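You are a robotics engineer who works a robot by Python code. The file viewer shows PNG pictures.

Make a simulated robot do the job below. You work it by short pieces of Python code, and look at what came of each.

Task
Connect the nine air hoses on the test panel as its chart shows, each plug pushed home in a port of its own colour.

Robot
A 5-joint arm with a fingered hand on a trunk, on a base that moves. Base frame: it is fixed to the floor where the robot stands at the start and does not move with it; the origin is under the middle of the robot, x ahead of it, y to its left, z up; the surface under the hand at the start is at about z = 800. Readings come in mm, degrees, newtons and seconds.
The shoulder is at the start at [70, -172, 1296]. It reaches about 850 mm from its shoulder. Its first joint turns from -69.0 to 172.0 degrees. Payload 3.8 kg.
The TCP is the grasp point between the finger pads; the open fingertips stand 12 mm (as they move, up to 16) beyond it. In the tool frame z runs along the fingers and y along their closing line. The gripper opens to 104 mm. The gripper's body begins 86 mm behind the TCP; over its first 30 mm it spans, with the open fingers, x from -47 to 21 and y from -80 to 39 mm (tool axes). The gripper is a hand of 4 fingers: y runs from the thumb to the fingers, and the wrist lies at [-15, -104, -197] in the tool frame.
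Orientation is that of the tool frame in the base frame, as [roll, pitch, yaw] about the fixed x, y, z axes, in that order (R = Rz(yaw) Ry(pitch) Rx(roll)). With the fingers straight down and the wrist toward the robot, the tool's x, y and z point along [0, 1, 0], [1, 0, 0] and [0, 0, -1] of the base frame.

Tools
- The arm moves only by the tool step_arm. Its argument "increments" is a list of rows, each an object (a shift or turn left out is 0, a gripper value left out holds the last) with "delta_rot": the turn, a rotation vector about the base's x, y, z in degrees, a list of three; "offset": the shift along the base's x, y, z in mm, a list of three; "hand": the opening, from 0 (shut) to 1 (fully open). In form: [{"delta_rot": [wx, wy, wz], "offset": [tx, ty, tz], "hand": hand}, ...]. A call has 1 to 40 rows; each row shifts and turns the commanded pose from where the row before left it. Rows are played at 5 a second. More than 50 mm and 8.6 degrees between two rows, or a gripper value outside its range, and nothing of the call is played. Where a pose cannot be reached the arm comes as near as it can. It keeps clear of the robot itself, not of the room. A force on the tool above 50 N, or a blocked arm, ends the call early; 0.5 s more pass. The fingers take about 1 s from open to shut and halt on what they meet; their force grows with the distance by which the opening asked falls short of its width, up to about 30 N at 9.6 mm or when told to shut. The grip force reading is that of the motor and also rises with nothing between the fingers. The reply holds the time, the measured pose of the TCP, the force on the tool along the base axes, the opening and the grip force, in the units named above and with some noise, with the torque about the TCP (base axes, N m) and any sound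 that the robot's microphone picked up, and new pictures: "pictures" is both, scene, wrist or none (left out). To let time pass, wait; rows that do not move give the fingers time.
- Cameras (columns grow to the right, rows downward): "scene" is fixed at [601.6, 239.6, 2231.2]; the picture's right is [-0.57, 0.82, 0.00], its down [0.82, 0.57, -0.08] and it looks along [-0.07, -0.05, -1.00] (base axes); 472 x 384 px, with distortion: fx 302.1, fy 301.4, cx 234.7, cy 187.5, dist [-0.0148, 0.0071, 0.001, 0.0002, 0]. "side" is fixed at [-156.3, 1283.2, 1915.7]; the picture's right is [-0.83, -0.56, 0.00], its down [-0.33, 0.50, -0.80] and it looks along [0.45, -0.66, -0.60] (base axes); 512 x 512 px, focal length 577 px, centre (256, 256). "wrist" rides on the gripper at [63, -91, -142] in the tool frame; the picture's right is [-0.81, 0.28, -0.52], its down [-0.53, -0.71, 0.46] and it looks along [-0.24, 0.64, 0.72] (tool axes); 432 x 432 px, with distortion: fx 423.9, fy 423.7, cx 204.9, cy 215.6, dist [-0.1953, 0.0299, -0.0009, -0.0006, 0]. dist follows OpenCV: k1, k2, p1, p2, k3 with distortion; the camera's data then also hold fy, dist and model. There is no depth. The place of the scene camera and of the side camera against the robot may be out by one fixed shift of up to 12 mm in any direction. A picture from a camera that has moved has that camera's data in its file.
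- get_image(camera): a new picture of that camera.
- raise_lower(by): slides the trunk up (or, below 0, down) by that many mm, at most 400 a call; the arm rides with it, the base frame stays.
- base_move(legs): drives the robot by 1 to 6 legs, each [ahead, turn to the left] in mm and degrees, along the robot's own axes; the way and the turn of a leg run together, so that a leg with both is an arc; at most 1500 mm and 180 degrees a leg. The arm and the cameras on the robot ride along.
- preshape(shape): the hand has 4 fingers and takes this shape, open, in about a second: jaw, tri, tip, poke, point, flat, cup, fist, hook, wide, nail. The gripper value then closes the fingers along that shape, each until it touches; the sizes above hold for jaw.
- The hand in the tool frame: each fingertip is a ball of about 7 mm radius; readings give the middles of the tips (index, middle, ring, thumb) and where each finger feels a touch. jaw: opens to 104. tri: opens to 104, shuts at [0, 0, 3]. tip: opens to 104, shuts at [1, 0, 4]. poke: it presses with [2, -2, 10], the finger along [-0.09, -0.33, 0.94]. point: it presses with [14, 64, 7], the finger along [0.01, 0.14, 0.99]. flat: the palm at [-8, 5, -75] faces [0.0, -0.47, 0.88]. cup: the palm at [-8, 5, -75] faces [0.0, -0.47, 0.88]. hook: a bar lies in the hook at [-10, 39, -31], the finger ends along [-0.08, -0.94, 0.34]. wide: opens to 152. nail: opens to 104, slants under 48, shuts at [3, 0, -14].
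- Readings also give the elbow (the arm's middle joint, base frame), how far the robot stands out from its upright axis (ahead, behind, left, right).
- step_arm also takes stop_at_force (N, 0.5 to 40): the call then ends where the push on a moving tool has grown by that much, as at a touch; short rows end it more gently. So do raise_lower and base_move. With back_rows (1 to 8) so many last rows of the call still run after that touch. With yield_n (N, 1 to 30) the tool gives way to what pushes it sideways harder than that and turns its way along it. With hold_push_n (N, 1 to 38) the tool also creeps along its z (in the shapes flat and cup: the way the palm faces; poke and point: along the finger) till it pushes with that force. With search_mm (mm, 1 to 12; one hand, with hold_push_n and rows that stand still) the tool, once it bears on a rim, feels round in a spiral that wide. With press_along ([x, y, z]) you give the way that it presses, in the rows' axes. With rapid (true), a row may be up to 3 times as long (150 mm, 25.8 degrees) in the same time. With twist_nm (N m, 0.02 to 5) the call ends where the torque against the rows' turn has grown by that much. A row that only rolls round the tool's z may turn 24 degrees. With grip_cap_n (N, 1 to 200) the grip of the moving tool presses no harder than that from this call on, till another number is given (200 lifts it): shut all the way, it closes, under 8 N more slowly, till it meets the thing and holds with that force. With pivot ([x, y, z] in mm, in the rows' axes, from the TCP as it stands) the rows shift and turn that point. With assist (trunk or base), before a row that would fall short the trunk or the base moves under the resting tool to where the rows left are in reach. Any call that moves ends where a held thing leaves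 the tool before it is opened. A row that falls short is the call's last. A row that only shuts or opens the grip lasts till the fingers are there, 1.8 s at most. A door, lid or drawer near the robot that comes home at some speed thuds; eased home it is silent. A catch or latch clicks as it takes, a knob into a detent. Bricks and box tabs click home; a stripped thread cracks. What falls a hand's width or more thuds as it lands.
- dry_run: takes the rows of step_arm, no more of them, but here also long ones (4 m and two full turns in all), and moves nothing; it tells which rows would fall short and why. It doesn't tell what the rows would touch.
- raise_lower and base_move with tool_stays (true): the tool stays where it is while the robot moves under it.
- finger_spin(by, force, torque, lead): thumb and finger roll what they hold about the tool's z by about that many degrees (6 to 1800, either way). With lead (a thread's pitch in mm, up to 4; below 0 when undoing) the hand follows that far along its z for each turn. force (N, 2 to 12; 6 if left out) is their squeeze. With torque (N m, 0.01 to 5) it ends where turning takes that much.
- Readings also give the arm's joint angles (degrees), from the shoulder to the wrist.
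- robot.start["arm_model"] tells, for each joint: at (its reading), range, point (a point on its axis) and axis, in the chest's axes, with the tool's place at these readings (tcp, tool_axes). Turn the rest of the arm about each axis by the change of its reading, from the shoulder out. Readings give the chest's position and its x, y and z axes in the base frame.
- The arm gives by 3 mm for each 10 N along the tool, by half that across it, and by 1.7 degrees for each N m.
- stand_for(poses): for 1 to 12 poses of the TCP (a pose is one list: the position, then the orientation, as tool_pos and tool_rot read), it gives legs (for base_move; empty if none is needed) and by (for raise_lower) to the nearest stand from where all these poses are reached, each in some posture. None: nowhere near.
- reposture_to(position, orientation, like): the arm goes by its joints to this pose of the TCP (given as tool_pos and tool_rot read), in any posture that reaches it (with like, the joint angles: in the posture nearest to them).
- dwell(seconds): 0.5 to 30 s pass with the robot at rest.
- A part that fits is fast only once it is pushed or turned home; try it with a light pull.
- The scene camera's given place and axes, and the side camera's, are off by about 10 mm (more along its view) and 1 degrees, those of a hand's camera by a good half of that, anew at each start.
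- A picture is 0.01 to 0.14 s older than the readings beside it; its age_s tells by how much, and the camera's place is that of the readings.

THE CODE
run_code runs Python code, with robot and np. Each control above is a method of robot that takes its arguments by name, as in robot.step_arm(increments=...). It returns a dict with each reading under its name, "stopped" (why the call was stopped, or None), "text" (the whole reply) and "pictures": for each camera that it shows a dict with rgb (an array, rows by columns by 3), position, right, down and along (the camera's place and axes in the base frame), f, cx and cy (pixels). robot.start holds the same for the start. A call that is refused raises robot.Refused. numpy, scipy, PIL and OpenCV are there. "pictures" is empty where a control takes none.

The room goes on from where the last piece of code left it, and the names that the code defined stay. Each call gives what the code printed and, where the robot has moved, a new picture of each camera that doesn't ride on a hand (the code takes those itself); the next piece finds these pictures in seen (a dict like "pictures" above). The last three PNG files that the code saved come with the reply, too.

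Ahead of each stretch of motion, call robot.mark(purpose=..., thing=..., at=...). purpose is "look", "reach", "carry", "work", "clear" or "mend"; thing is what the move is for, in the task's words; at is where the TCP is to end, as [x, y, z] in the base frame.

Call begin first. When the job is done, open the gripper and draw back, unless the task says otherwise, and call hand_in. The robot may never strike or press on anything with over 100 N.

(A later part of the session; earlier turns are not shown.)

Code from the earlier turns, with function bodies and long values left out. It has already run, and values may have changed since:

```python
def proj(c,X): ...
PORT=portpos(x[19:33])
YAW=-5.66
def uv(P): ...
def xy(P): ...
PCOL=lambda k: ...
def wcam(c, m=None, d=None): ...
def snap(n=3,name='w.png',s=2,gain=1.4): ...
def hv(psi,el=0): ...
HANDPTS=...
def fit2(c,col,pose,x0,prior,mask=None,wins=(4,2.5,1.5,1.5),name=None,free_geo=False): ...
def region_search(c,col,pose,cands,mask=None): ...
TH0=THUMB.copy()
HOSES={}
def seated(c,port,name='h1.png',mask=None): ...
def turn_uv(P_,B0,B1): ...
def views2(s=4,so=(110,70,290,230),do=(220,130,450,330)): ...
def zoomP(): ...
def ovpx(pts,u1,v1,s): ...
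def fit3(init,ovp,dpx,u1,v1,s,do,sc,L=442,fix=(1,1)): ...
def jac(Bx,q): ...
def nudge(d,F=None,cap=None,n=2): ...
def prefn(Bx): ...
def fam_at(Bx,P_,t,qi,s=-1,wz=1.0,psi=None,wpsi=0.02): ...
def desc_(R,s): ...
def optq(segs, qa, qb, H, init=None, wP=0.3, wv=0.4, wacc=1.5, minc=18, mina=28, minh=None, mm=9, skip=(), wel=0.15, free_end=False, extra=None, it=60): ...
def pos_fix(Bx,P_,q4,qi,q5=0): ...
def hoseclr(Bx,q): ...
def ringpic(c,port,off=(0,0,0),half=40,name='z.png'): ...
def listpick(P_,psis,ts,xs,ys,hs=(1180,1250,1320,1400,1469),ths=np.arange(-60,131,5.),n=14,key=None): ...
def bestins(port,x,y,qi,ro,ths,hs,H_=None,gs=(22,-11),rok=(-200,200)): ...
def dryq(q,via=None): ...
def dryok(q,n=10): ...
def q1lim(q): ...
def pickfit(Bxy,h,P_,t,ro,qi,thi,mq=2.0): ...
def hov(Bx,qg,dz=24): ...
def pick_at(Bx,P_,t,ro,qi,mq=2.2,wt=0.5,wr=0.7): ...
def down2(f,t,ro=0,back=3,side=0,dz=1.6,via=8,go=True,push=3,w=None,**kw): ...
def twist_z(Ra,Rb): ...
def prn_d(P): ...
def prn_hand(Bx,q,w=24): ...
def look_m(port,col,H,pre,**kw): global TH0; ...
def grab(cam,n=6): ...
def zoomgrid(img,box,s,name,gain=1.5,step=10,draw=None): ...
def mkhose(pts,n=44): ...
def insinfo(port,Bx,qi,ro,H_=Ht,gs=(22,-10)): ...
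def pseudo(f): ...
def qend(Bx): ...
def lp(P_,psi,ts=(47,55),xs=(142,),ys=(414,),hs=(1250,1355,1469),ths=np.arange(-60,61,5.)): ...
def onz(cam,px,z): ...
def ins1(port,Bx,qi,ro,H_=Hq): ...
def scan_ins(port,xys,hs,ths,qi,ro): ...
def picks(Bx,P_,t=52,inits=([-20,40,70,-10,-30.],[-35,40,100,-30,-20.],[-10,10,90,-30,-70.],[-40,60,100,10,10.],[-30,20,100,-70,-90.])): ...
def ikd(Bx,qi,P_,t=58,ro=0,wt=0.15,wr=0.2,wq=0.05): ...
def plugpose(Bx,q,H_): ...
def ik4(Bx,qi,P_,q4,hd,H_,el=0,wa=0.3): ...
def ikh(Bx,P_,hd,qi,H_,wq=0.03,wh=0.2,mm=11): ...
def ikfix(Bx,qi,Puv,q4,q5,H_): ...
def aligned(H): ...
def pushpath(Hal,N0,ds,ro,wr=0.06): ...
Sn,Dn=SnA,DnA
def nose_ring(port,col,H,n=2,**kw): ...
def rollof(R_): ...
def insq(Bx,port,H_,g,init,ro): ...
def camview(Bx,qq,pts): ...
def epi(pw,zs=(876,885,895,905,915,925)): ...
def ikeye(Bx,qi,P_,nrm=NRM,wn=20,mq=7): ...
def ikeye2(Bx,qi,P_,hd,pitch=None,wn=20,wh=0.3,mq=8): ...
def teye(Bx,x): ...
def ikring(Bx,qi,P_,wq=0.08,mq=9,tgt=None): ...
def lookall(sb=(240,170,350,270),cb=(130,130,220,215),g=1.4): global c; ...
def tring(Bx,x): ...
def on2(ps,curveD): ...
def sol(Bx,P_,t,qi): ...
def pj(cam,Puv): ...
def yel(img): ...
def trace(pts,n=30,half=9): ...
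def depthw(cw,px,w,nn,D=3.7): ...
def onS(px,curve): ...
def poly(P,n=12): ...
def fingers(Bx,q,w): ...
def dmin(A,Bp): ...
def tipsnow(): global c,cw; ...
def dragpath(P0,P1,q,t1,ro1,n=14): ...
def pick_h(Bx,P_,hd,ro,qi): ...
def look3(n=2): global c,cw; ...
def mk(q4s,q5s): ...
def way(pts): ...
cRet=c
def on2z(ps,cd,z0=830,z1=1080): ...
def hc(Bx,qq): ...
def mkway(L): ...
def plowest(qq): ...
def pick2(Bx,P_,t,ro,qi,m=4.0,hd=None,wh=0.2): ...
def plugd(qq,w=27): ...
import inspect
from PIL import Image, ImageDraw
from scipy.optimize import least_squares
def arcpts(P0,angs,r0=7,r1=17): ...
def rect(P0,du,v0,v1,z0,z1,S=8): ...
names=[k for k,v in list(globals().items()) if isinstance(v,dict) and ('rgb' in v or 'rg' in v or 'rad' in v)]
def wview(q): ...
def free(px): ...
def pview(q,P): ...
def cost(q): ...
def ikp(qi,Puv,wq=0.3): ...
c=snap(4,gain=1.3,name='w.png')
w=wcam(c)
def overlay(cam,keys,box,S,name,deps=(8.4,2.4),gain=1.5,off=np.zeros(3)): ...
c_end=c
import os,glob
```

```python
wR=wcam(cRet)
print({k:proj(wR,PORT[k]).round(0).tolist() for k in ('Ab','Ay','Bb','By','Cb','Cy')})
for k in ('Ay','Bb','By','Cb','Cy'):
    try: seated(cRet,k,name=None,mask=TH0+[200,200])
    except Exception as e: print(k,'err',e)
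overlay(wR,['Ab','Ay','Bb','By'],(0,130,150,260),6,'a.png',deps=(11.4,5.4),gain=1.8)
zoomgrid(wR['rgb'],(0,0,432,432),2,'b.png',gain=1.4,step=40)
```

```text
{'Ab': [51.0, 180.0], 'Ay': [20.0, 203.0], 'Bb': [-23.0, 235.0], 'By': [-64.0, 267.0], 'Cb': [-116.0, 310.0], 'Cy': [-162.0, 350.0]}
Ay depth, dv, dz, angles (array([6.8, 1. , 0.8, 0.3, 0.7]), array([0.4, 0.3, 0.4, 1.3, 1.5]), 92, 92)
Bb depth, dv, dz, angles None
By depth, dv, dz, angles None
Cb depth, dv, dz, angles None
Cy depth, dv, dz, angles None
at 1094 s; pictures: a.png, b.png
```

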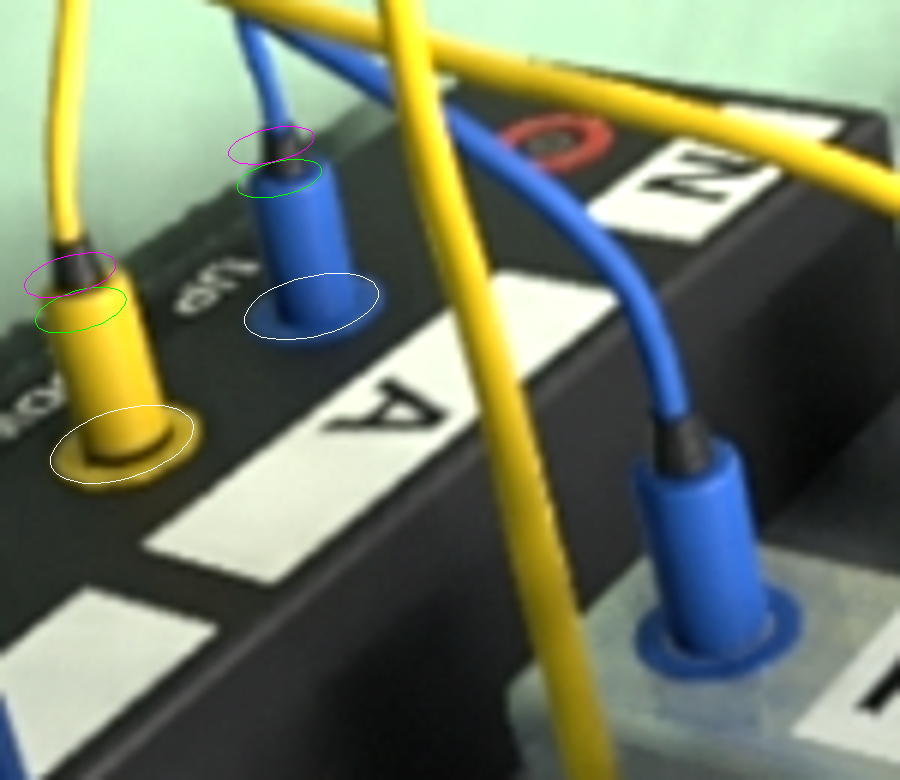

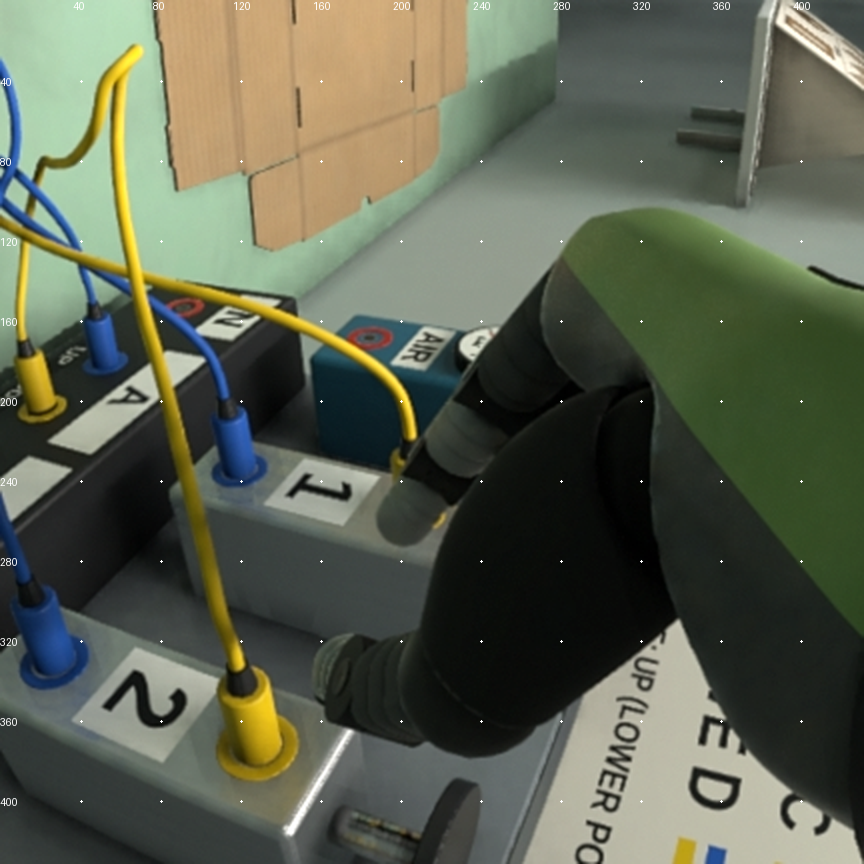

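```python
for k in ('Ab','1b','2b','2y'):
    seated(cRet,k,name=None,mask=TH0+[200,200])
# constrained fits: straight plug, only depth and small offsets are free
def fitfix(ww,k,name=None,sa=0.3,so=3):
    col=PCOL(k); pose=lambda x:(PORT[k]+xy([x[0]-21.3,x[1],x[2]]),hv(YAW+x[3],x[4]))
    x0=region_search(ww,col,pose,[[d,0,0,0,0] for d in np.arange(0,14,1.)],TH0+[200,200])
    f_=fit2(ww,col,pose,x0,lambda x:[x[1]/so,x[2]/so,x[3]/sa,x[4]/sa],TH0+[200,200],name=name)
    if f_ is None: return None
    rear=f_['X']-13.3*f_['a']; return f_,proj(ww,rear)
out={}
for nm,ww,ks in (('ret',wR,('Ab','Ay','1b','2b','2y')),('end',wcam(c_end),('Ab','Ay','Bb','1b','1y','2b','2y'))):
    for k in ks:
        o=fitfix(ww,k,sa=5,so=3)
        if o: 
            f_,px=o; out[nm,k]=px; pr=proj(ww,PORT[k]+xy([8.4-21.3-13.3,0,0])); print(nm,k,f_['x'].round(1),'rms %.2f'%f_['rms'],'rear px - nominal',(px-pr).round(2))
    for k in ('Ay',):
        P=PORT[k]+xy([-26.2,0,0]); print(' J',[(proj(ww,P+xy(e))-proj(ww,P)).round(2).tolist() for e in np.eye(3)])
```

```text
Ab depth, dv, dz, angles (array([ 9.7,  1.2,  1. , -0.7, -1.1]), array([0.4, 0.3, 0.4, 1.3, 1.5]), 85, 85)
1b depth, dv, dz, angles (array([8.6, 0.3, 0.3, 2.7, 0.7]), array([0.5, 0.4, 0.3, 1.4, 1. ]), 85, 86)
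2b depth, dv, dz, angles (array([ 8. ,  1.1,  0.7, -1.7, -1.2]), array([0.5, 0.3, 0.4, 0.5, 0.8]), 89, 89)
2y depth, dv, dz, angles (array([ 8.5,  0.6,  0.6,  0.8, -1.1]), array([0.7, 0.4, 0.3, 0.8, 0.9]), 80, 83)
ret Ab [10.7 -0.3  2.7 -7.4  7.8] rms 0.29 rear px - nominal [2.21 1.87]
ret Ay [7.1 1.5 0.2 0.2 0.7] rms 0.26 rear px - nominal [ 0.82 -1.98]
ret 1b [ 9.5 -2.1  2.2 -9.2  8.1] rms 0.38 rear px - nominal [0.67 1.64]
ret 2b [11.6  0.8  1.2 -9.5 12.2] rms 0.42 rear px - nominal [3.29 0.41]
ret 2y [ 8.6  0.8  0.6  1.6 -1. ] rms 0.24 rear px - nominal [1.87 0.11]
 J [[0.29, 0.97], [0.77, -0.51], [0.76, 0.16]]
end Ab [12.  -0.1  1.5  4.4  9.4] rms 0.37 rear px - nominal [0.54 2.11]
end Ay [ 5.7  0.7 -0.3 -3.7 -1.5] rms 0.28 rear px - nominal [ 0.03 -2.04]
end Bb [11.2  0.2  1.8  5.9  9.5] rms 0.37 rear px - nominal [0.75 1.5 ]
end 1b [11.3  0.6  0.7  8.4  9.9] rms 0.33 rear px - nominal [0.17 0.09]
end 1y [9.  1.1 2.3 5.  9.5] rms 0.39 rear px - nominal [0.43 0.24]
end 2b [11.8  0.8 -0.1  5.4  4.9] rms 0.31 rear px - nominal [ 1.9  -0.22]
end 2y [10.   1.6  1.3 10.2  5. ] rms 0.33 rear px - nominal [0.75 0.49]
 J [[0.51, 0.5], [0.86, -0.44], [0.17, 0.75]]
at 1094 s; pictures: none, as the robot has not moved
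```

```python
c=snap(8,gain=1.3,name='w.png'); w=wcam(c)
overlay(w,['Ay','Bb','By'],(0,125,125,215),8,'w2.png',deps=(9.1,6.1),gain=1.6)
allk=[k for k in PORT]
def ov2(cam,keys,box,S,name,gain=1.5):
    x0,y0,x1,y1=box
    img=np.clip(np.asarray(cam['rgb'],float)*gain,0,255).astype(np.uint8)
    im=Image.fromarray(img[y0:y1,x0:x1]).resize(((x1-x0)*S,(y1-y0)*S),Image.BICUBIC); d=ImageDraw.Draw(im)
    T=lambda p:((p[0]-x0+.5)*S,(p[1]-y0+.5)*S)
    for k in keys:
        P=PORT[k]
        for u_,cl in ((0,'white'),(-26.2,'lime'),(-34,'magenta')):
            d.line([T(proj(cam,P+xy([u_,-9,0]))),T(proj(cam,P+xy([u_,9,0])))],fill=cl)
        d.text(T(proj(cam,P+xy([8,0,0]))),k,fill='red')
    im.save(name)
ov2(Sn,allk,(80,125,145,185),15,'a.png'); ov2(Sn,allk,(128,160,195,222),15,'b.png')
```

```text
at 1098 s; pictures: w2.png, a.png, b.png
```

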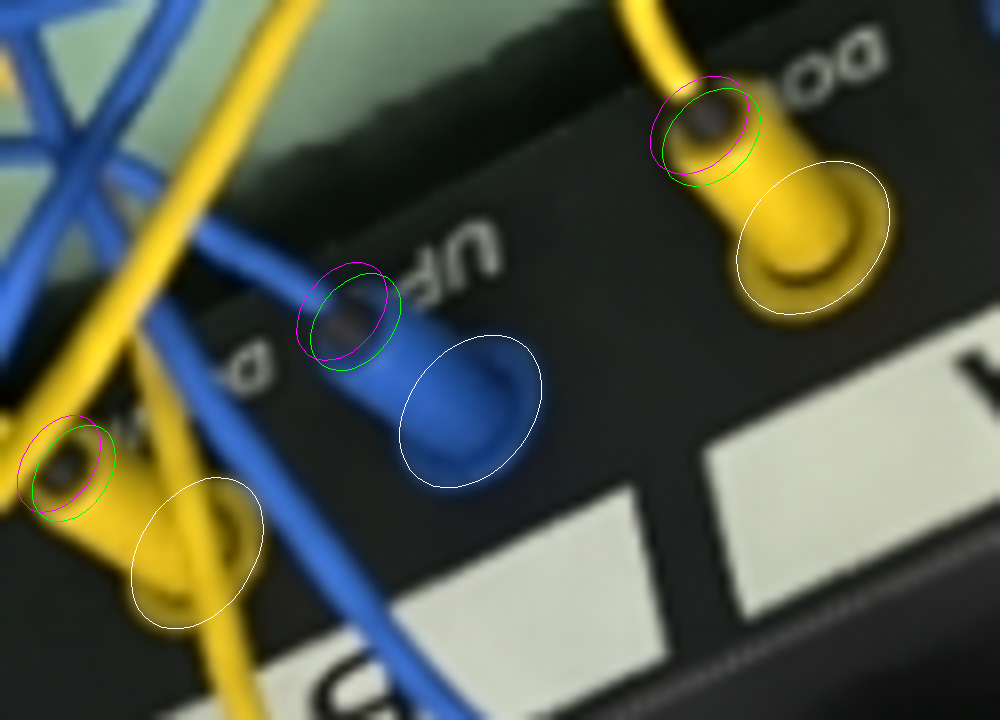

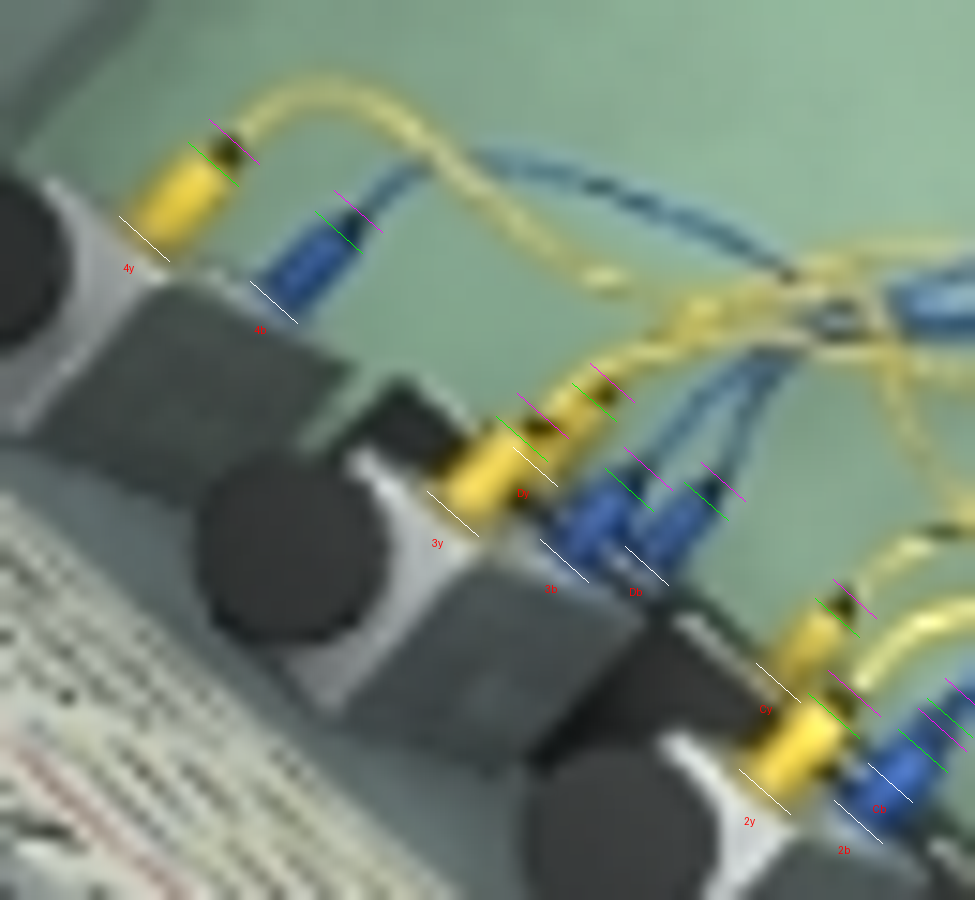

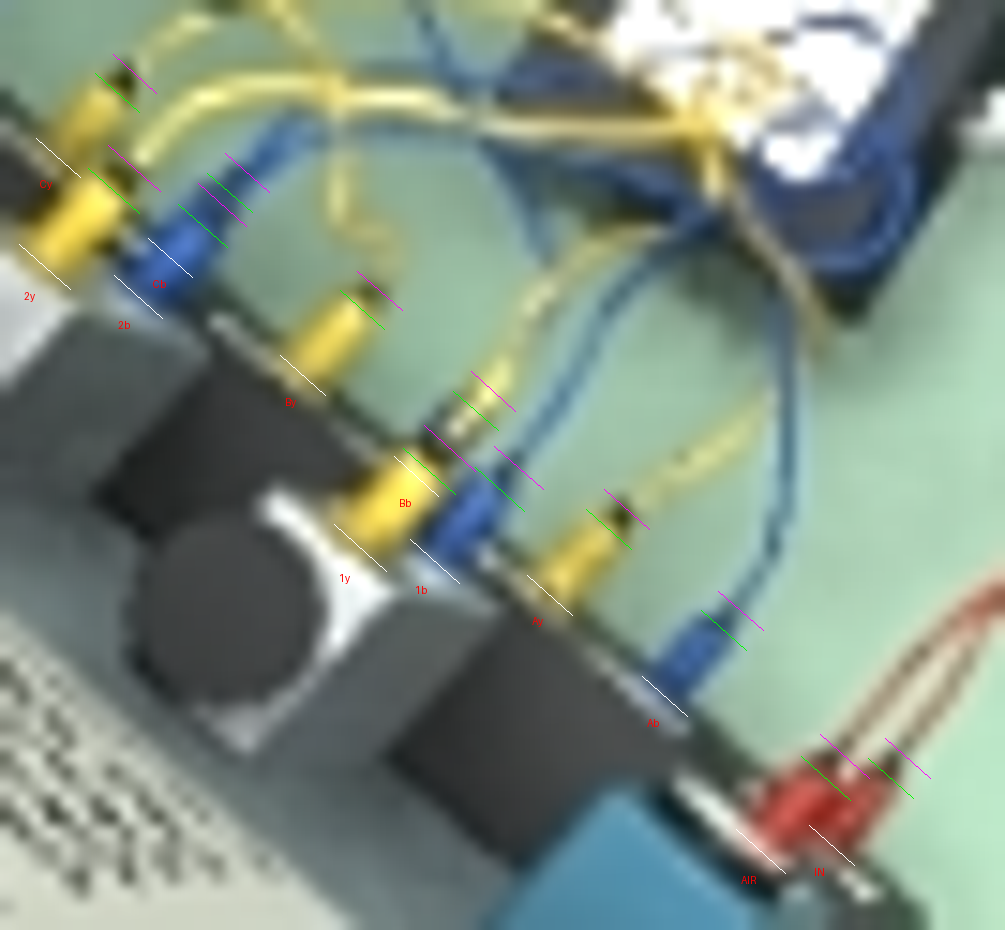

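```python
fs=sorted(glob.glob('pics/*')); print(len(fs),fs[:6],fs[-6:])
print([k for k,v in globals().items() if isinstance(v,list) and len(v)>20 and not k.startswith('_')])
for nm in ('cA','cB','cC','cE','cw'):
    v=globals()[nm]; print(nm,v['read']['time_s'])
```

```text
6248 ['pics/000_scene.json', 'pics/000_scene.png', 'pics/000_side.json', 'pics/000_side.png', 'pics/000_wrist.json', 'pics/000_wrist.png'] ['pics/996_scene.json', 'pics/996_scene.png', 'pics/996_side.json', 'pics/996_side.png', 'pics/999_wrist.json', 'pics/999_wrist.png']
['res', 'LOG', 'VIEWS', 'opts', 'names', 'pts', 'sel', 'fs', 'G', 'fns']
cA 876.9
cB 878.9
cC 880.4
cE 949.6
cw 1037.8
at 1098 s; pictures: none, as the robot has not moved
```

```python
import json
js=sorted(glob.glob('pics/*_wrist.json'),key=lambda s:int(os.path.basename(s).split('_')[0]))
j=json.load(open(js[-1])); print({k:(v if not isinstance(v,(list,dict)) or len(v)<7 else '...') for k,v in j.items()})
rows=[]
for fn in js:
    j=json.load(open(fn)); n_=int(os.path.basename(fn).split('_')[0])
    cam={k:(np.array(v) if isinstance(v,list) else v) for k,v in j.items()}
    try:
        dd=PORT['Ay']-cam['position']
        if dd@cam['along']<0.75*np.linalg.norm(dd): continue
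        px=proj(cam,PORT['Ay'])
    except Exception as e: continue
    if 5<px[0]<427 and 5<px[1]<427: rows.append((n_,px.round(0).tolist(),uv(-dd).round(0).tolist()))
prev=None
for r_ in rows:
    if r_[0]>int(os.path.basename(js[-1]).split('_')[0])-1100 and (prev is None or np.abs(np.array(r_[2])-prev).max()>4): print(r_)
    prev=np.array(r_[2])
print(js[-1])
```

```text
{'position': [425.9, 104.7, 1144.4], 'right': [0.3664, 0.8746, 0.3176], 'down': [0.3185, -0.4386, 0.8404], 'along': [0.8742, -0.2068, -0.4392], 'f': 423.9, 'cx': 204.9, 'cy': 215.6, 'fy': 423.7, 'dist': [-0.1953, 0.0299, -0.0009, -0.0006, 0], 'model': 'radial', 'age_s': 0.032}
(2508, [55.0, 340.0], [-256.0, 71.0, 159.0])
(2515, [141.0, 360.0], [-196.0, 86.0, 99.0])
(2520, [134.0, 345.0], [-173.0, 94.0, 104.0])
(2529, [117.0, 331.0], [-152.0, 96.0, 107.0])
(2537, [120.0, 330.0], [-157.0, 96.0, 106.0])
(2605, [294.0, 148.0], [-205.0, -128.0, 214.0])
(2627, [265.0, 131.0], [-184.0, -155.0, 207.0])
(2633, [265.0, 117.0], [-178.0, -156.0, 200.0])
(2637, [280.0, 111.0], [-179.0, -150.0, 191.0])
(2642, [252.0, 110.0], [-178.0, -165.0, 192.0])
(2647, [229.0, 103.0], [-173.0, -166.0, 196.0])
(2653, [270.0, 119.0], [-181.0, -172.0, 189.0])
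(2674, [293.0, 109.0], [-175.0, -154.0, 195.0])
(2680, [293.0, 120.0], [-175.0, -149.0, 205.0])
(2825, [316.0, 246.0], [-311.0, 2.0, 265.0])
(2918, [122.0, 305.0], [-301.0, 37.0, 218.0])
(3094, [317.0, 418.0], [-312.0, 26.0, 62.0])
(3121, [370.0, 358.0], [-280.0, 64.0, 36.0])
(3129, [383.0, 330.0], [-279.0, 57.0, 30.0])
(3136, [350.0, 341.0], [-282.0, 45.0, 48.0])
(3160, [383.0, 319.0], [-263.0, 62.0, 26.0])
(3173, [384.0, 389.0], [-306.0, 60.0, 28.0])
(3211, [399.0, 274.0], [-307.0, 93.0, 79.0])
(3226, [415.0, 218.0], [-295.0, 73.0, 51.0])
(3281, [61.0, 170.0], [-200.0, -211.0, 250.0])
(3295, [66.0, 136.0], [-184.0, -198.0, 255.0])
(3302, [107.0, 115.0], [-170.0, -193.0, 272.0])
(3308, [146.0, 99.0], [-162.0, -179.0, 282.0])
(3318, [111.0, 109.0], [-165.0, -191.0, 275.0])
(3337, [23.0, 204.0], [-192.0, -222.0, 284.0])
(3344, [298.0, 321.0], [-428.0, -280.0, 8.0])
(3351, [323.0, 292.0], [-438.0, -261.0, -22.0])
(3551, [105.0, 154.0], [-330.0, 119.0, 274.0])
pics/3599_wrist.json
at 1098 s; pictures: none, as the robot has not moved
```

```python
def loadw(n_,k=1):
    j=json.load(open(f'pics/{n_:03d}_wrist.json')); cam={a:(np.array(v) if isinstance(v,list) else v) for a,v in j.items()}
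    ims=[]
    for m in range(n_,n_+k):
        fn=f'pics/{m:03d}_wrist.png'
        if os.path.exists(fn):
            jj=json.load(open(fn[:-3]+'json'))
            if np.linalg.norm(np.array(jj['position'])-cam['position'])<3: ims.append(np.asarray(Image.open(fn).convert('RGB'),float))
    cam['rgb']=np.mean(ims,0); return cam
print([r_[0] for r_ in rows if 2525<r_[0]<2700], [r_[0] for r_ in rows if 2900<r_[0]<2960])
def crop(cam,k,lab,half=40,S=4):
    cpx=proj(cam,PORT[k]+xy([-13,0,0])); x0,y0=int(cpx[0])-half,int(cpx[1])-half
    im=Image.fromarray(np.clip(cam['rgb']*1.5,0,255).astype(np.uint8)).crop((x0,y0,x0+2*half,y0+2*half)).resize((2*half*S,2*half*S),Image.BICUBIC); d=ImageDraw.Draw(im)
    T=lambda p:((p[0]-x0+.5)*S,(p[1]-y0+.5)*S)
    for u_,r_,cl in ((0,11.4,'white'),(-26.2,6.8,'lime')):
        d.line([T(proj(cam,PORT[k]+xy([u_,r_*np.cos(a),r_*np.sin(a)]))) for a in np.linspace(0,2*np.pi,40)],fill=cl)
    d.text((4,4),lab,fill='red'); return im
ids=[2537,2627,2642,2647,2653,2918,3281,3302,3337]
sheet=Image.new('RGB',(960,960))
for i,n_ in enumerate(ids): sheet.paste(crop(loadw(n_,3),'Ay',str(n_)),((i%3)*320,(i//3)*320))
sheet.save('a.png')
```

```text
[2529, 2530, 2537, 2538, 2539, 2540, 2553, 2554, 2605, 2606, 2616, 2617, 2618, 2619, 2620, 2621, 2622, 2623, 2624, 2627, 2628, 2633, 2634, 2637, 2638, 2642, 2643, 2647, 2648, 2653, 2654, 2658, 2659, 2660, 2663, 2664, 2665, 2669, 2670, 2674, 2675, 2680, 2681, 2682, 2683] [2918, 2919]
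at 1098 s; pictures: a.png
```

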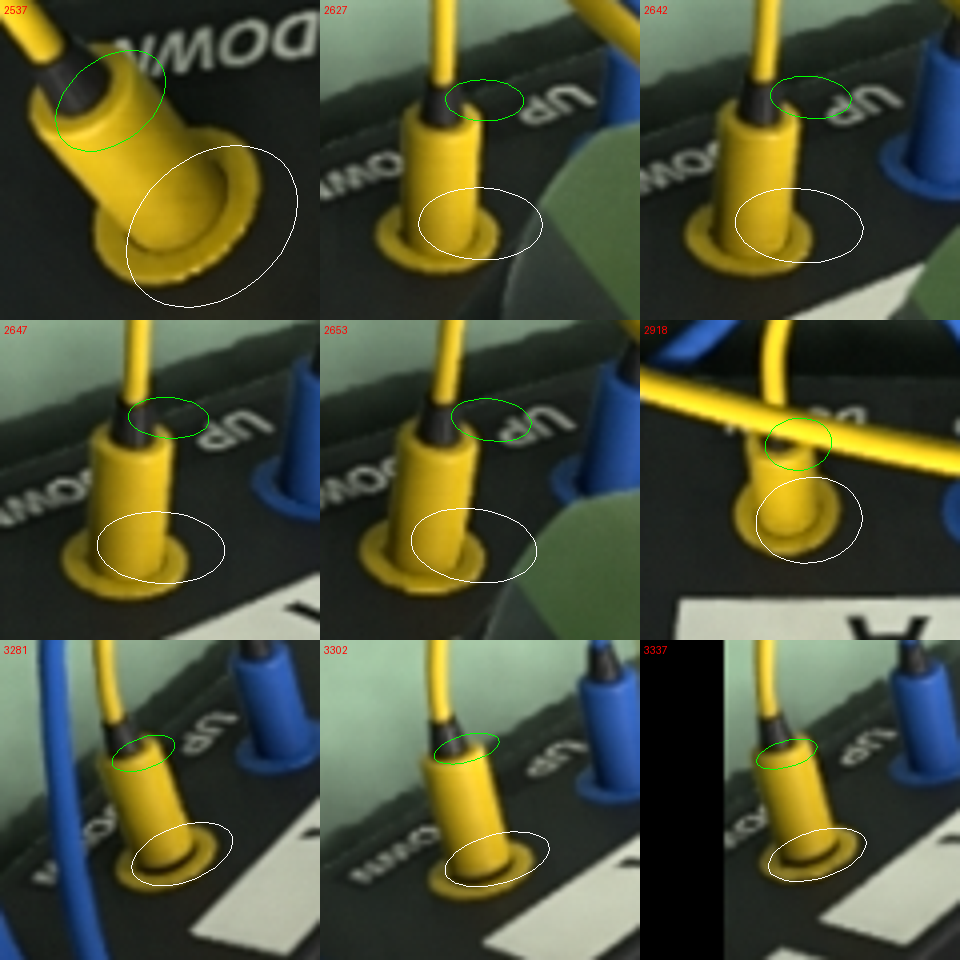

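```python
print(HANDPTS.round(0)); print({k:len(v) for k,v in HOSES.items()})
for k in ('y5','b5','y2','b3'): print(k,uv(HOSES[k][::max(1,len(HOSES[k])//12)]).round(0).tolist())
def ovh(cam,box,S,name,keys=None,gain=1.5,extra=None):
    x0,y0,x1,y1=box
    img=np.clip(np.asarray(cam['rgb'],float)*gain,0,255).astype(np.uint8)
    im=Image.fromarray(img[y0:y1,x0:x1]).resize(((x1-x0)*S,(y1-y0)*S),Image.BICUBIC); d=ImageDraw.Draw(im)
    T=lambda p:((p[0]-x0+.5)*S,(p[1]-y0+.5)*S)
    for k,h in HOSES.items():
        if keys and k not in keys: continue
        px=proj(cam,h); cl={'y':'orange','b':'cyan','r':'magenta'}.get(k[0],'white')
        for p in px[::2]:
            x,y=T(p); d.ellipse((x-1,y-1,x+1,y+1),fill=cl)
        d.text(T(px[len(px)//2]),k,fill='red')
    for x in range((x0//10+1)*10,x1,10 if S>5 else 40): d.text(((x-x0+.5)*S,0),str(x),fill='white')
    for y in range((y0//10+1)*10,y1,10 if S>5 else 40): d.text((0,(y-y0+.5)*S),str(y),fill='white')
    im.save(name)
ovh(Sn,(110,130,230,230),8,'a.png'); ovh(Dn,(220,130,345,270),7,'b.png'); ovh(w,(0,0,260,432),2,'w2.png')
```

```text
[[   8.    0. -100.   16.]
 [ -32.    0. -100.   16.]
 [   8.  -45. -120.   18.]
 [ -32.  -45. -120.   18.]
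 [   8.   22.  -85.   16.]
 [ -32.   22.  -85.   16.]
 [  63.  -91. -142.   20.]
 [  30.  -80. -148.   10.]
 [ -15.  -60. -140.   36.]
 [  -5.  -42.  -75.   18.]
 [  -2.  -30.  -35.   11.]
 [   7.   34.  -55.   10.]
 [   4.   26.  -25.    9.]
 [ -10.   10.  -34.    9.]
 [ -27.    8.  -40.    9.]
 [ -29.   24.  -36.    9.]
 [ -11.   26.  -32.    9.]
 [ -30.   30.  -60.   11.]]
{'3b': 110, 'b2': 110, 'y1': 110, 'b3': 110, 'y2': 100, 'y3': 100, 'y5': 57, 'b5': 17}
y5 [[717.0, 28.0, 870.0], [689.0, 30.0, 865.0], [662.0, 38.0, 874.0], [638.0, 41.0, 890.0], [626.0, 31.0, 907.0], [620.0, 14.0, 932.0], [609.0, 0.0, 961.0], [590.0, -10.0, 989.0], [585.0, 5.0, 985.0], [591.0, -0.0, 980.0], [613.0, -12.0, 985.0], [640.0, -39.0, 1005.0], [662.0, -68.0, 1046.0], [685.0, -86.0, 1061.0], [717.0, -89.0, 1063.0]]
b5 [[717.0, 74.0, 870.0], [712.0, 74.0, 870.0], [706.0, 73.0, 869.0], [700.0, 72.0, 868.0], [695.0, 72.0, 868.0], [690.0, 69.0, 868.0], [685.0, 66.0, 868.0], [680.0, 63.0, 867.0], [675.0, 60.0, 867.0], [664.0, 54.0, 870.0], [652.0, 47.0, 874.0], [641.0, 41.0, 877.0], [630.0, 35.0, 880.0], [622.0, 28.0, 881.0], [615.0, 20.0, 882.0], [608.0, 12.0, 884.0], [600.0, 5.0, 885.0]]
y2 [[717.0, 21.0, 1063.0], [681.0, 21.0, 1056.0], [656.0, 17.0, 1029.0], [641.0, 11.0, 996.0], [631.0, 8.0, 960.0], [619.0, 2.0, 926.0], [602.0, -16.0, 898.0], [594.0, -48.0, 886.0], [597.0, -86.0, 884.0], [611.0, -121.0, 880.0], [634.0, -148.0, 874.0], [667.0, -166.0, 870.0], [703.0, -172.0, 870.0]]
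b3 [[717.0, 21.0, 987.0], [680.0, 22.0, 982.0], [647.0, 22.0, 966.0], [616.0, 26.0, 946.0], [587.0, 32.0, 925.0], [556.0, 29.0, 904.0], [541.0, 7.0, 886.0], [565.0, -25.0, 882.0], [593.0, -52.0, 882.0], [619.0, -75.0, 881.0], [646.0, -99.0, 878.0], [677.0, -119.0, 873.0], [713.0, -126.0, 870.0]]
at 1098 s; pictures: a.png, b.png, w2.png
```

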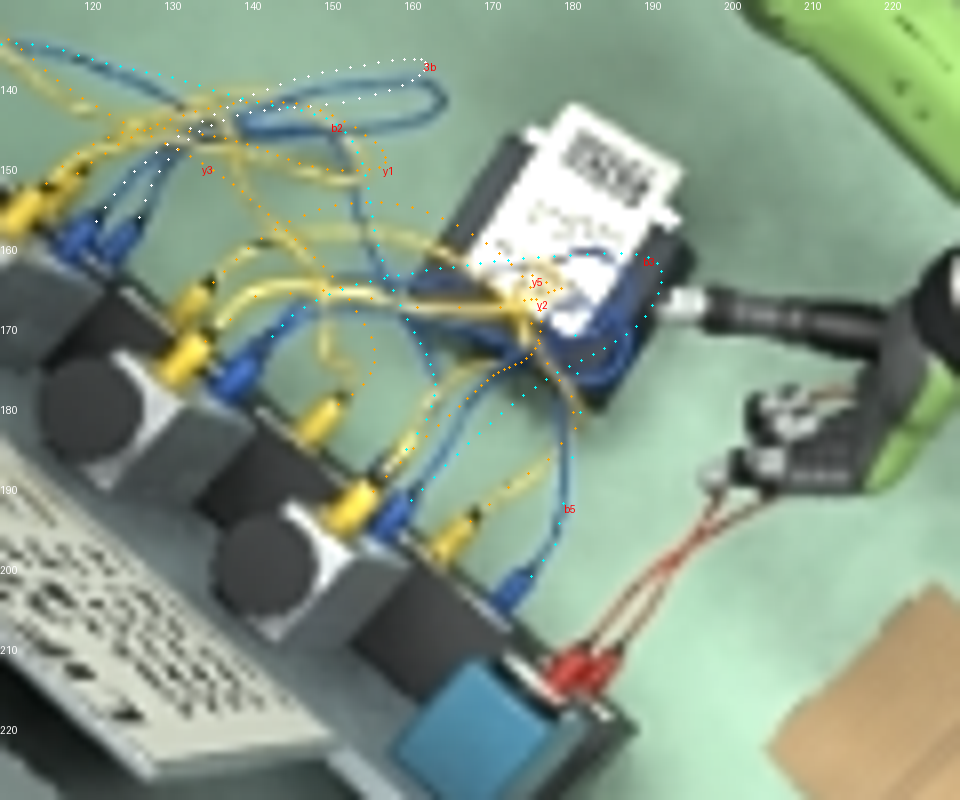

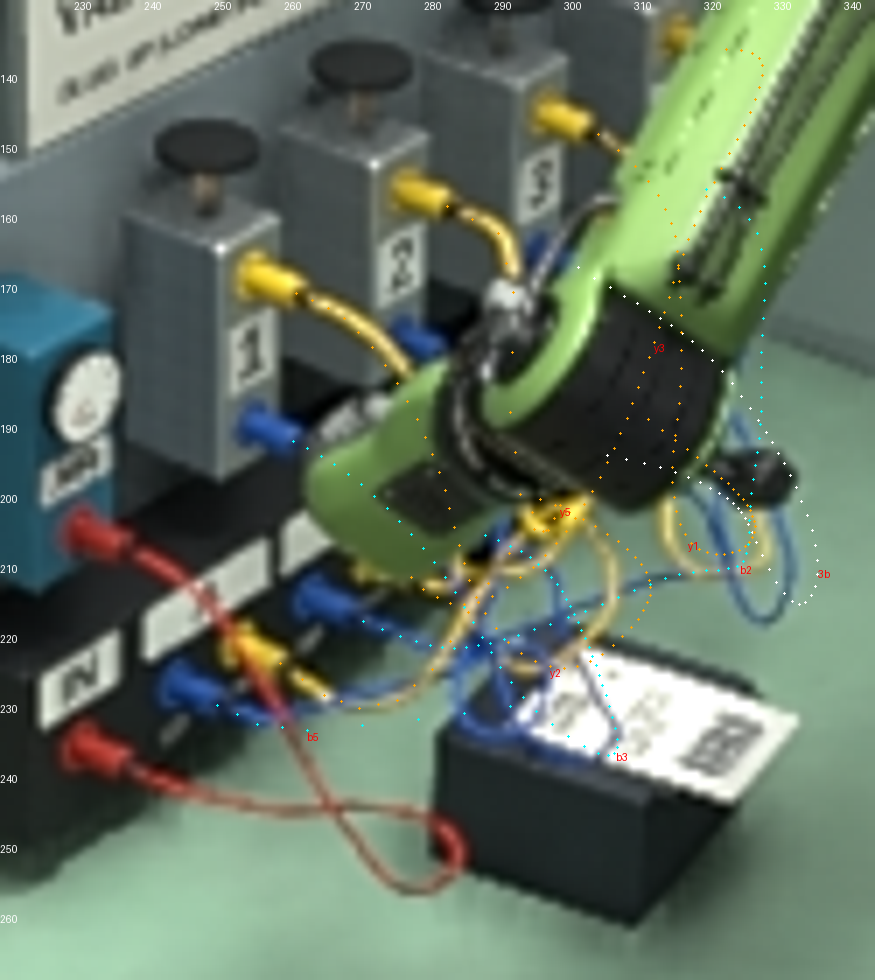

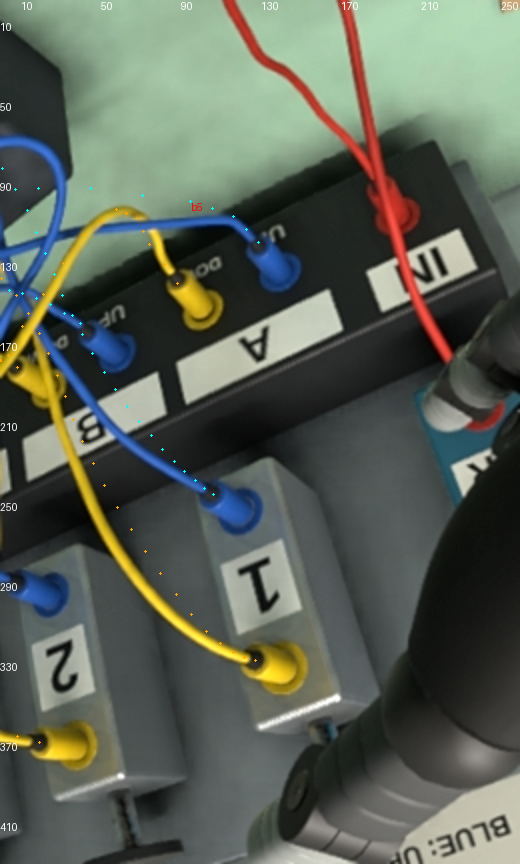

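```python
from scipy.interpolate import CubicSpline
sc_=lambda L:np.array(L,float)/8+[109.5,129.5]
sd_=lambda L:np.array(L,float)/7+[219.5,129.5]
wr_=lambda L:np.array(L,float)/2-0.5
def densify(P,n=6):
    return np.vstack([np.linspace(P[i],P[i+1],n,endpoint=False) for i in range(len(P)-1)]+[P[-1:]])
def segd(P,L):
    A=L[:-1]; D=L[1:]-A; t=np.clip(((P[:,None]-A)*D).sum(2)/((D*D).sum(1)+1e-9),0,1)
    return np.linalg.norm(P[:,None]-(A+t[...,None]*D),axis=2).min(1)
def fith(init,views,fix_end=False,n=70):
    init=np.array(init,float); s=np.r_[0,np.cumsum(np.linalg.norm(np.diff(init,axis=0),axis=1))]; ss=np.linspace(0,s[-1],n)
    m=len(init)-(2 if fix_end else 1)
    def curve(x):
        C=init.copy(); C[1:1+m]=x.reshape(-1,3); return xy(CubicSpline(s,C)(ss))
    def res(x):
        h=curve(x); out=[(x-init[1:1+m].ravel())/25,np.diff(h,2,axis=0).ravel()/1.5]
        for cam,L,sg in views: out.append(segd(L,proj(cam,h))/sg)
        return np.concatenate(out)
    o=least_squares(res,init[1:1+m].ravel(),loss='soft_l1'); return curve(o.x)
wE_=wcam(c)
HN={}
HN['y5']=fith([[717,28,870],[689,30,865],[662,38,868],[638,41,888],[622,25,915],[609,0,961],[592,-5,987],[613,-14,990],[640,-39,1010],[662,-68,1046],[685,-86,1061],[717,-89,1063]],
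  [(Sn,densify(sc_([(475,515),(520,478),(555,455),(575,430),(572,405),(555,375),(530,350),(522,325)]),2),.5),(Sn,densify(sc_([(520,310),(440,305),(360,293),(300,290),(250,297),(222,320)]),2),.5),
   (Dn,densify(sd_([(290,668),(322,692),(360,707),(400,702),(435,672),(465,615),(495,570),(525,525)]),2),.5),
   (wE_,densify(wr_([(172,275),(157,245),(150,220),(125,211),(95,228),(68,268),(35,320),(2,370)]),2),1.2)],True)
HN['b5']=fith([[717,74,870],[690,70,866],[664,54,868],[641,38,874],[622,20,881],[605,-5,885]],
  [(Sn,densify(sc_([(530,570),(555,535),(565,490),(565,430),(555,385),(530,355)]),2),.5),(Dn,densify(sd_([(235,712),(280,722),(330,700),(380,688),(430,675)]),2),.6),
   (wE_,densify(wr_([(255,240),(235,222),(200,221),(150,225),(80,231),(2,250)]),2),1.2)])
HN['b3']=fith([[717,21,987],[680,20,980],[647,15,960],[620,10,930],[600,10,900],[590,15,885]],
  [(Sn,densify(sc_([(410,495),(440,440),(470,395),(510,365),(545,360)]),2),.6),
   (wE_,densify(wr_([(205,490),(160,462),(120,437),(85,395),(50,345),(22,300)]),2),1.2)])
HN['y2']=fith([[717,21,1063],[681,18,1054],[656,10,1025],[641,3,990],[631,0,955],[619,-5,920],[602,-20,895]],
  [(Sn,densify(sc_([(380,475),(410,430),(440,385),(480,365),(520,345)]),2),.6),
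   (wE_,densify(wr_([(245,657),(205,640),(160,605),(120,555),(90,497),(62,430),(45,365),(38,335)]),2),1.2),(Dn,densify(sd_([(315,298),(360,320),(400,365)]),2),.5)])
HN['r']=fith([[717,140,987],[685,140,978],[650,138,950],[610,135,905],[570,130,865],[540,115,850],[545,95,858],[585,105,868],[630,125,868],[680,138,866],[717,140,870]],
  [(Sn,densify(sc_([(585,635),(620,590),(665,555),(705,525),(740,508)]),2),.6),(Sn,densify(sc_([(615,640),(650,585),(690,535),(718,495)]),2),.6),
   (Dn,densify(sd_([(140,550),(185,578),(230,635),(275,705),(325,800),(375,870),(410,890),(445,882),(458,850),(440,820),(395,808),(325,808),(250,806),(190,795),(140,775)]),2),.5),
   (wE_,densify(wr_([(445,355),(420,305),(398,245),(380,180),(365,110),(352,40),(346,2)]),2),1.5),(wE_,densify(wr_([(372,170),(345,135),(310,97),(285,72),(262,58),(245,30),(230,2)]),2),1.5)],True)
OLDH=dict(HOSES)
for k,v in HN.items():
    print(k,uv(v[::6]).round(0).tolist())
    if k in ('b3','y2'):
        o=OLDH[k]; i=np.linalg.norm(o-v[-1],axis=1).argmin(); HOSES[k]=np.vstack([v,o[i:]])
    else: HOSES[k]=v
ks=('y5','b5','b3','y2','r')
ovh(Sn,(110,130,230,230),8,'a.png',ks); ovh(Dn,(220,130,345,270),7,'b.png',ks); ovh(wE_,(0,0,260,432),2,'w2.png',ks)
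```

```text
y5 [[717.0, 28.0, 870.0], [684.0, 36.0, 871.0], [654.0, 42.0, 880.0], [632.0, 36.0, 899.0], [623.0, 20.0, 926.0], [617.0, 1.0, 952.0], [607.0, -8.0, 974.0], [617.0, -16.0, 992.0], [635.0, -34.0, 1013.0], [654.0, -60.0, 1034.0], [676.0, -82.0, 1051.0], [701.0, -91.0, 1061.0]]
b5 [[717.0, 74.0, 870.0], [705.0, 71.0, 868.0], [694.0, 69.0, 870.0], [685.0, 66.0, 874.0], [675.0, 62.0, 880.0], [664.0, 55.0, 887.0], [651.0, 45.0, 892.0], [640.0, 35.0, 896.0], [632.0, 26.0, 898.0], [628.0, 18.0, 898.0], [626.0, 9.0, 897.0], [625.0, -1.0, 895.0]]
b3 [[717.0, 21.0, 987.0], [700.0, 13.0, 978.0], [688.0, 8.0, 971.0], [679.0, 4.0, 964.0], [670.0, 2.0, 958.0], [658.0, 1.0, 952.0], [643.0, 3.0, 945.0], [627.0, 5.0, 937.0], [613.0, 7.0, 929.0], [603.0, 8.0, 919.0], [597.0, 10.0, 907.0], [592.0, 12.0, 894.0]]
y2 [[717.0, 21.0, 1063.0], [698.0, 16.0, 1058.0], [683.0, 11.0, 1050.0], [671.0, 7.0, 1039.0], [661.0, 4.0, 1023.0], [652.0, 2.0, 1005.0], [643.0, 2.0, 986.0], [634.0, 4.0, 971.0], [628.0, 5.0, 955.0], [627.0, 4.0, 938.0], [627.0, -2.0, 919.0], [621.0, -13.0, 902.0]]
r [[717.0, 140.0, 987.0], [675.0, 138.0, 979.0], [632.0, 144.0, 951.0], [592.0, 156.0, 925.0], [563.0, 159.0, 903.0], [548.0, 147.0, 887.0], [541.0, 130.0, 888.0], [546.0, 122.0, 903.0], [567.0, 126.0, 908.0], [599.0, 125.0, 894.0], [640.0, 130.0, 878.0], [689.0, 138.0, 869.0]]
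at 1098 s; pictures: a.png, b.png, w2.png
```

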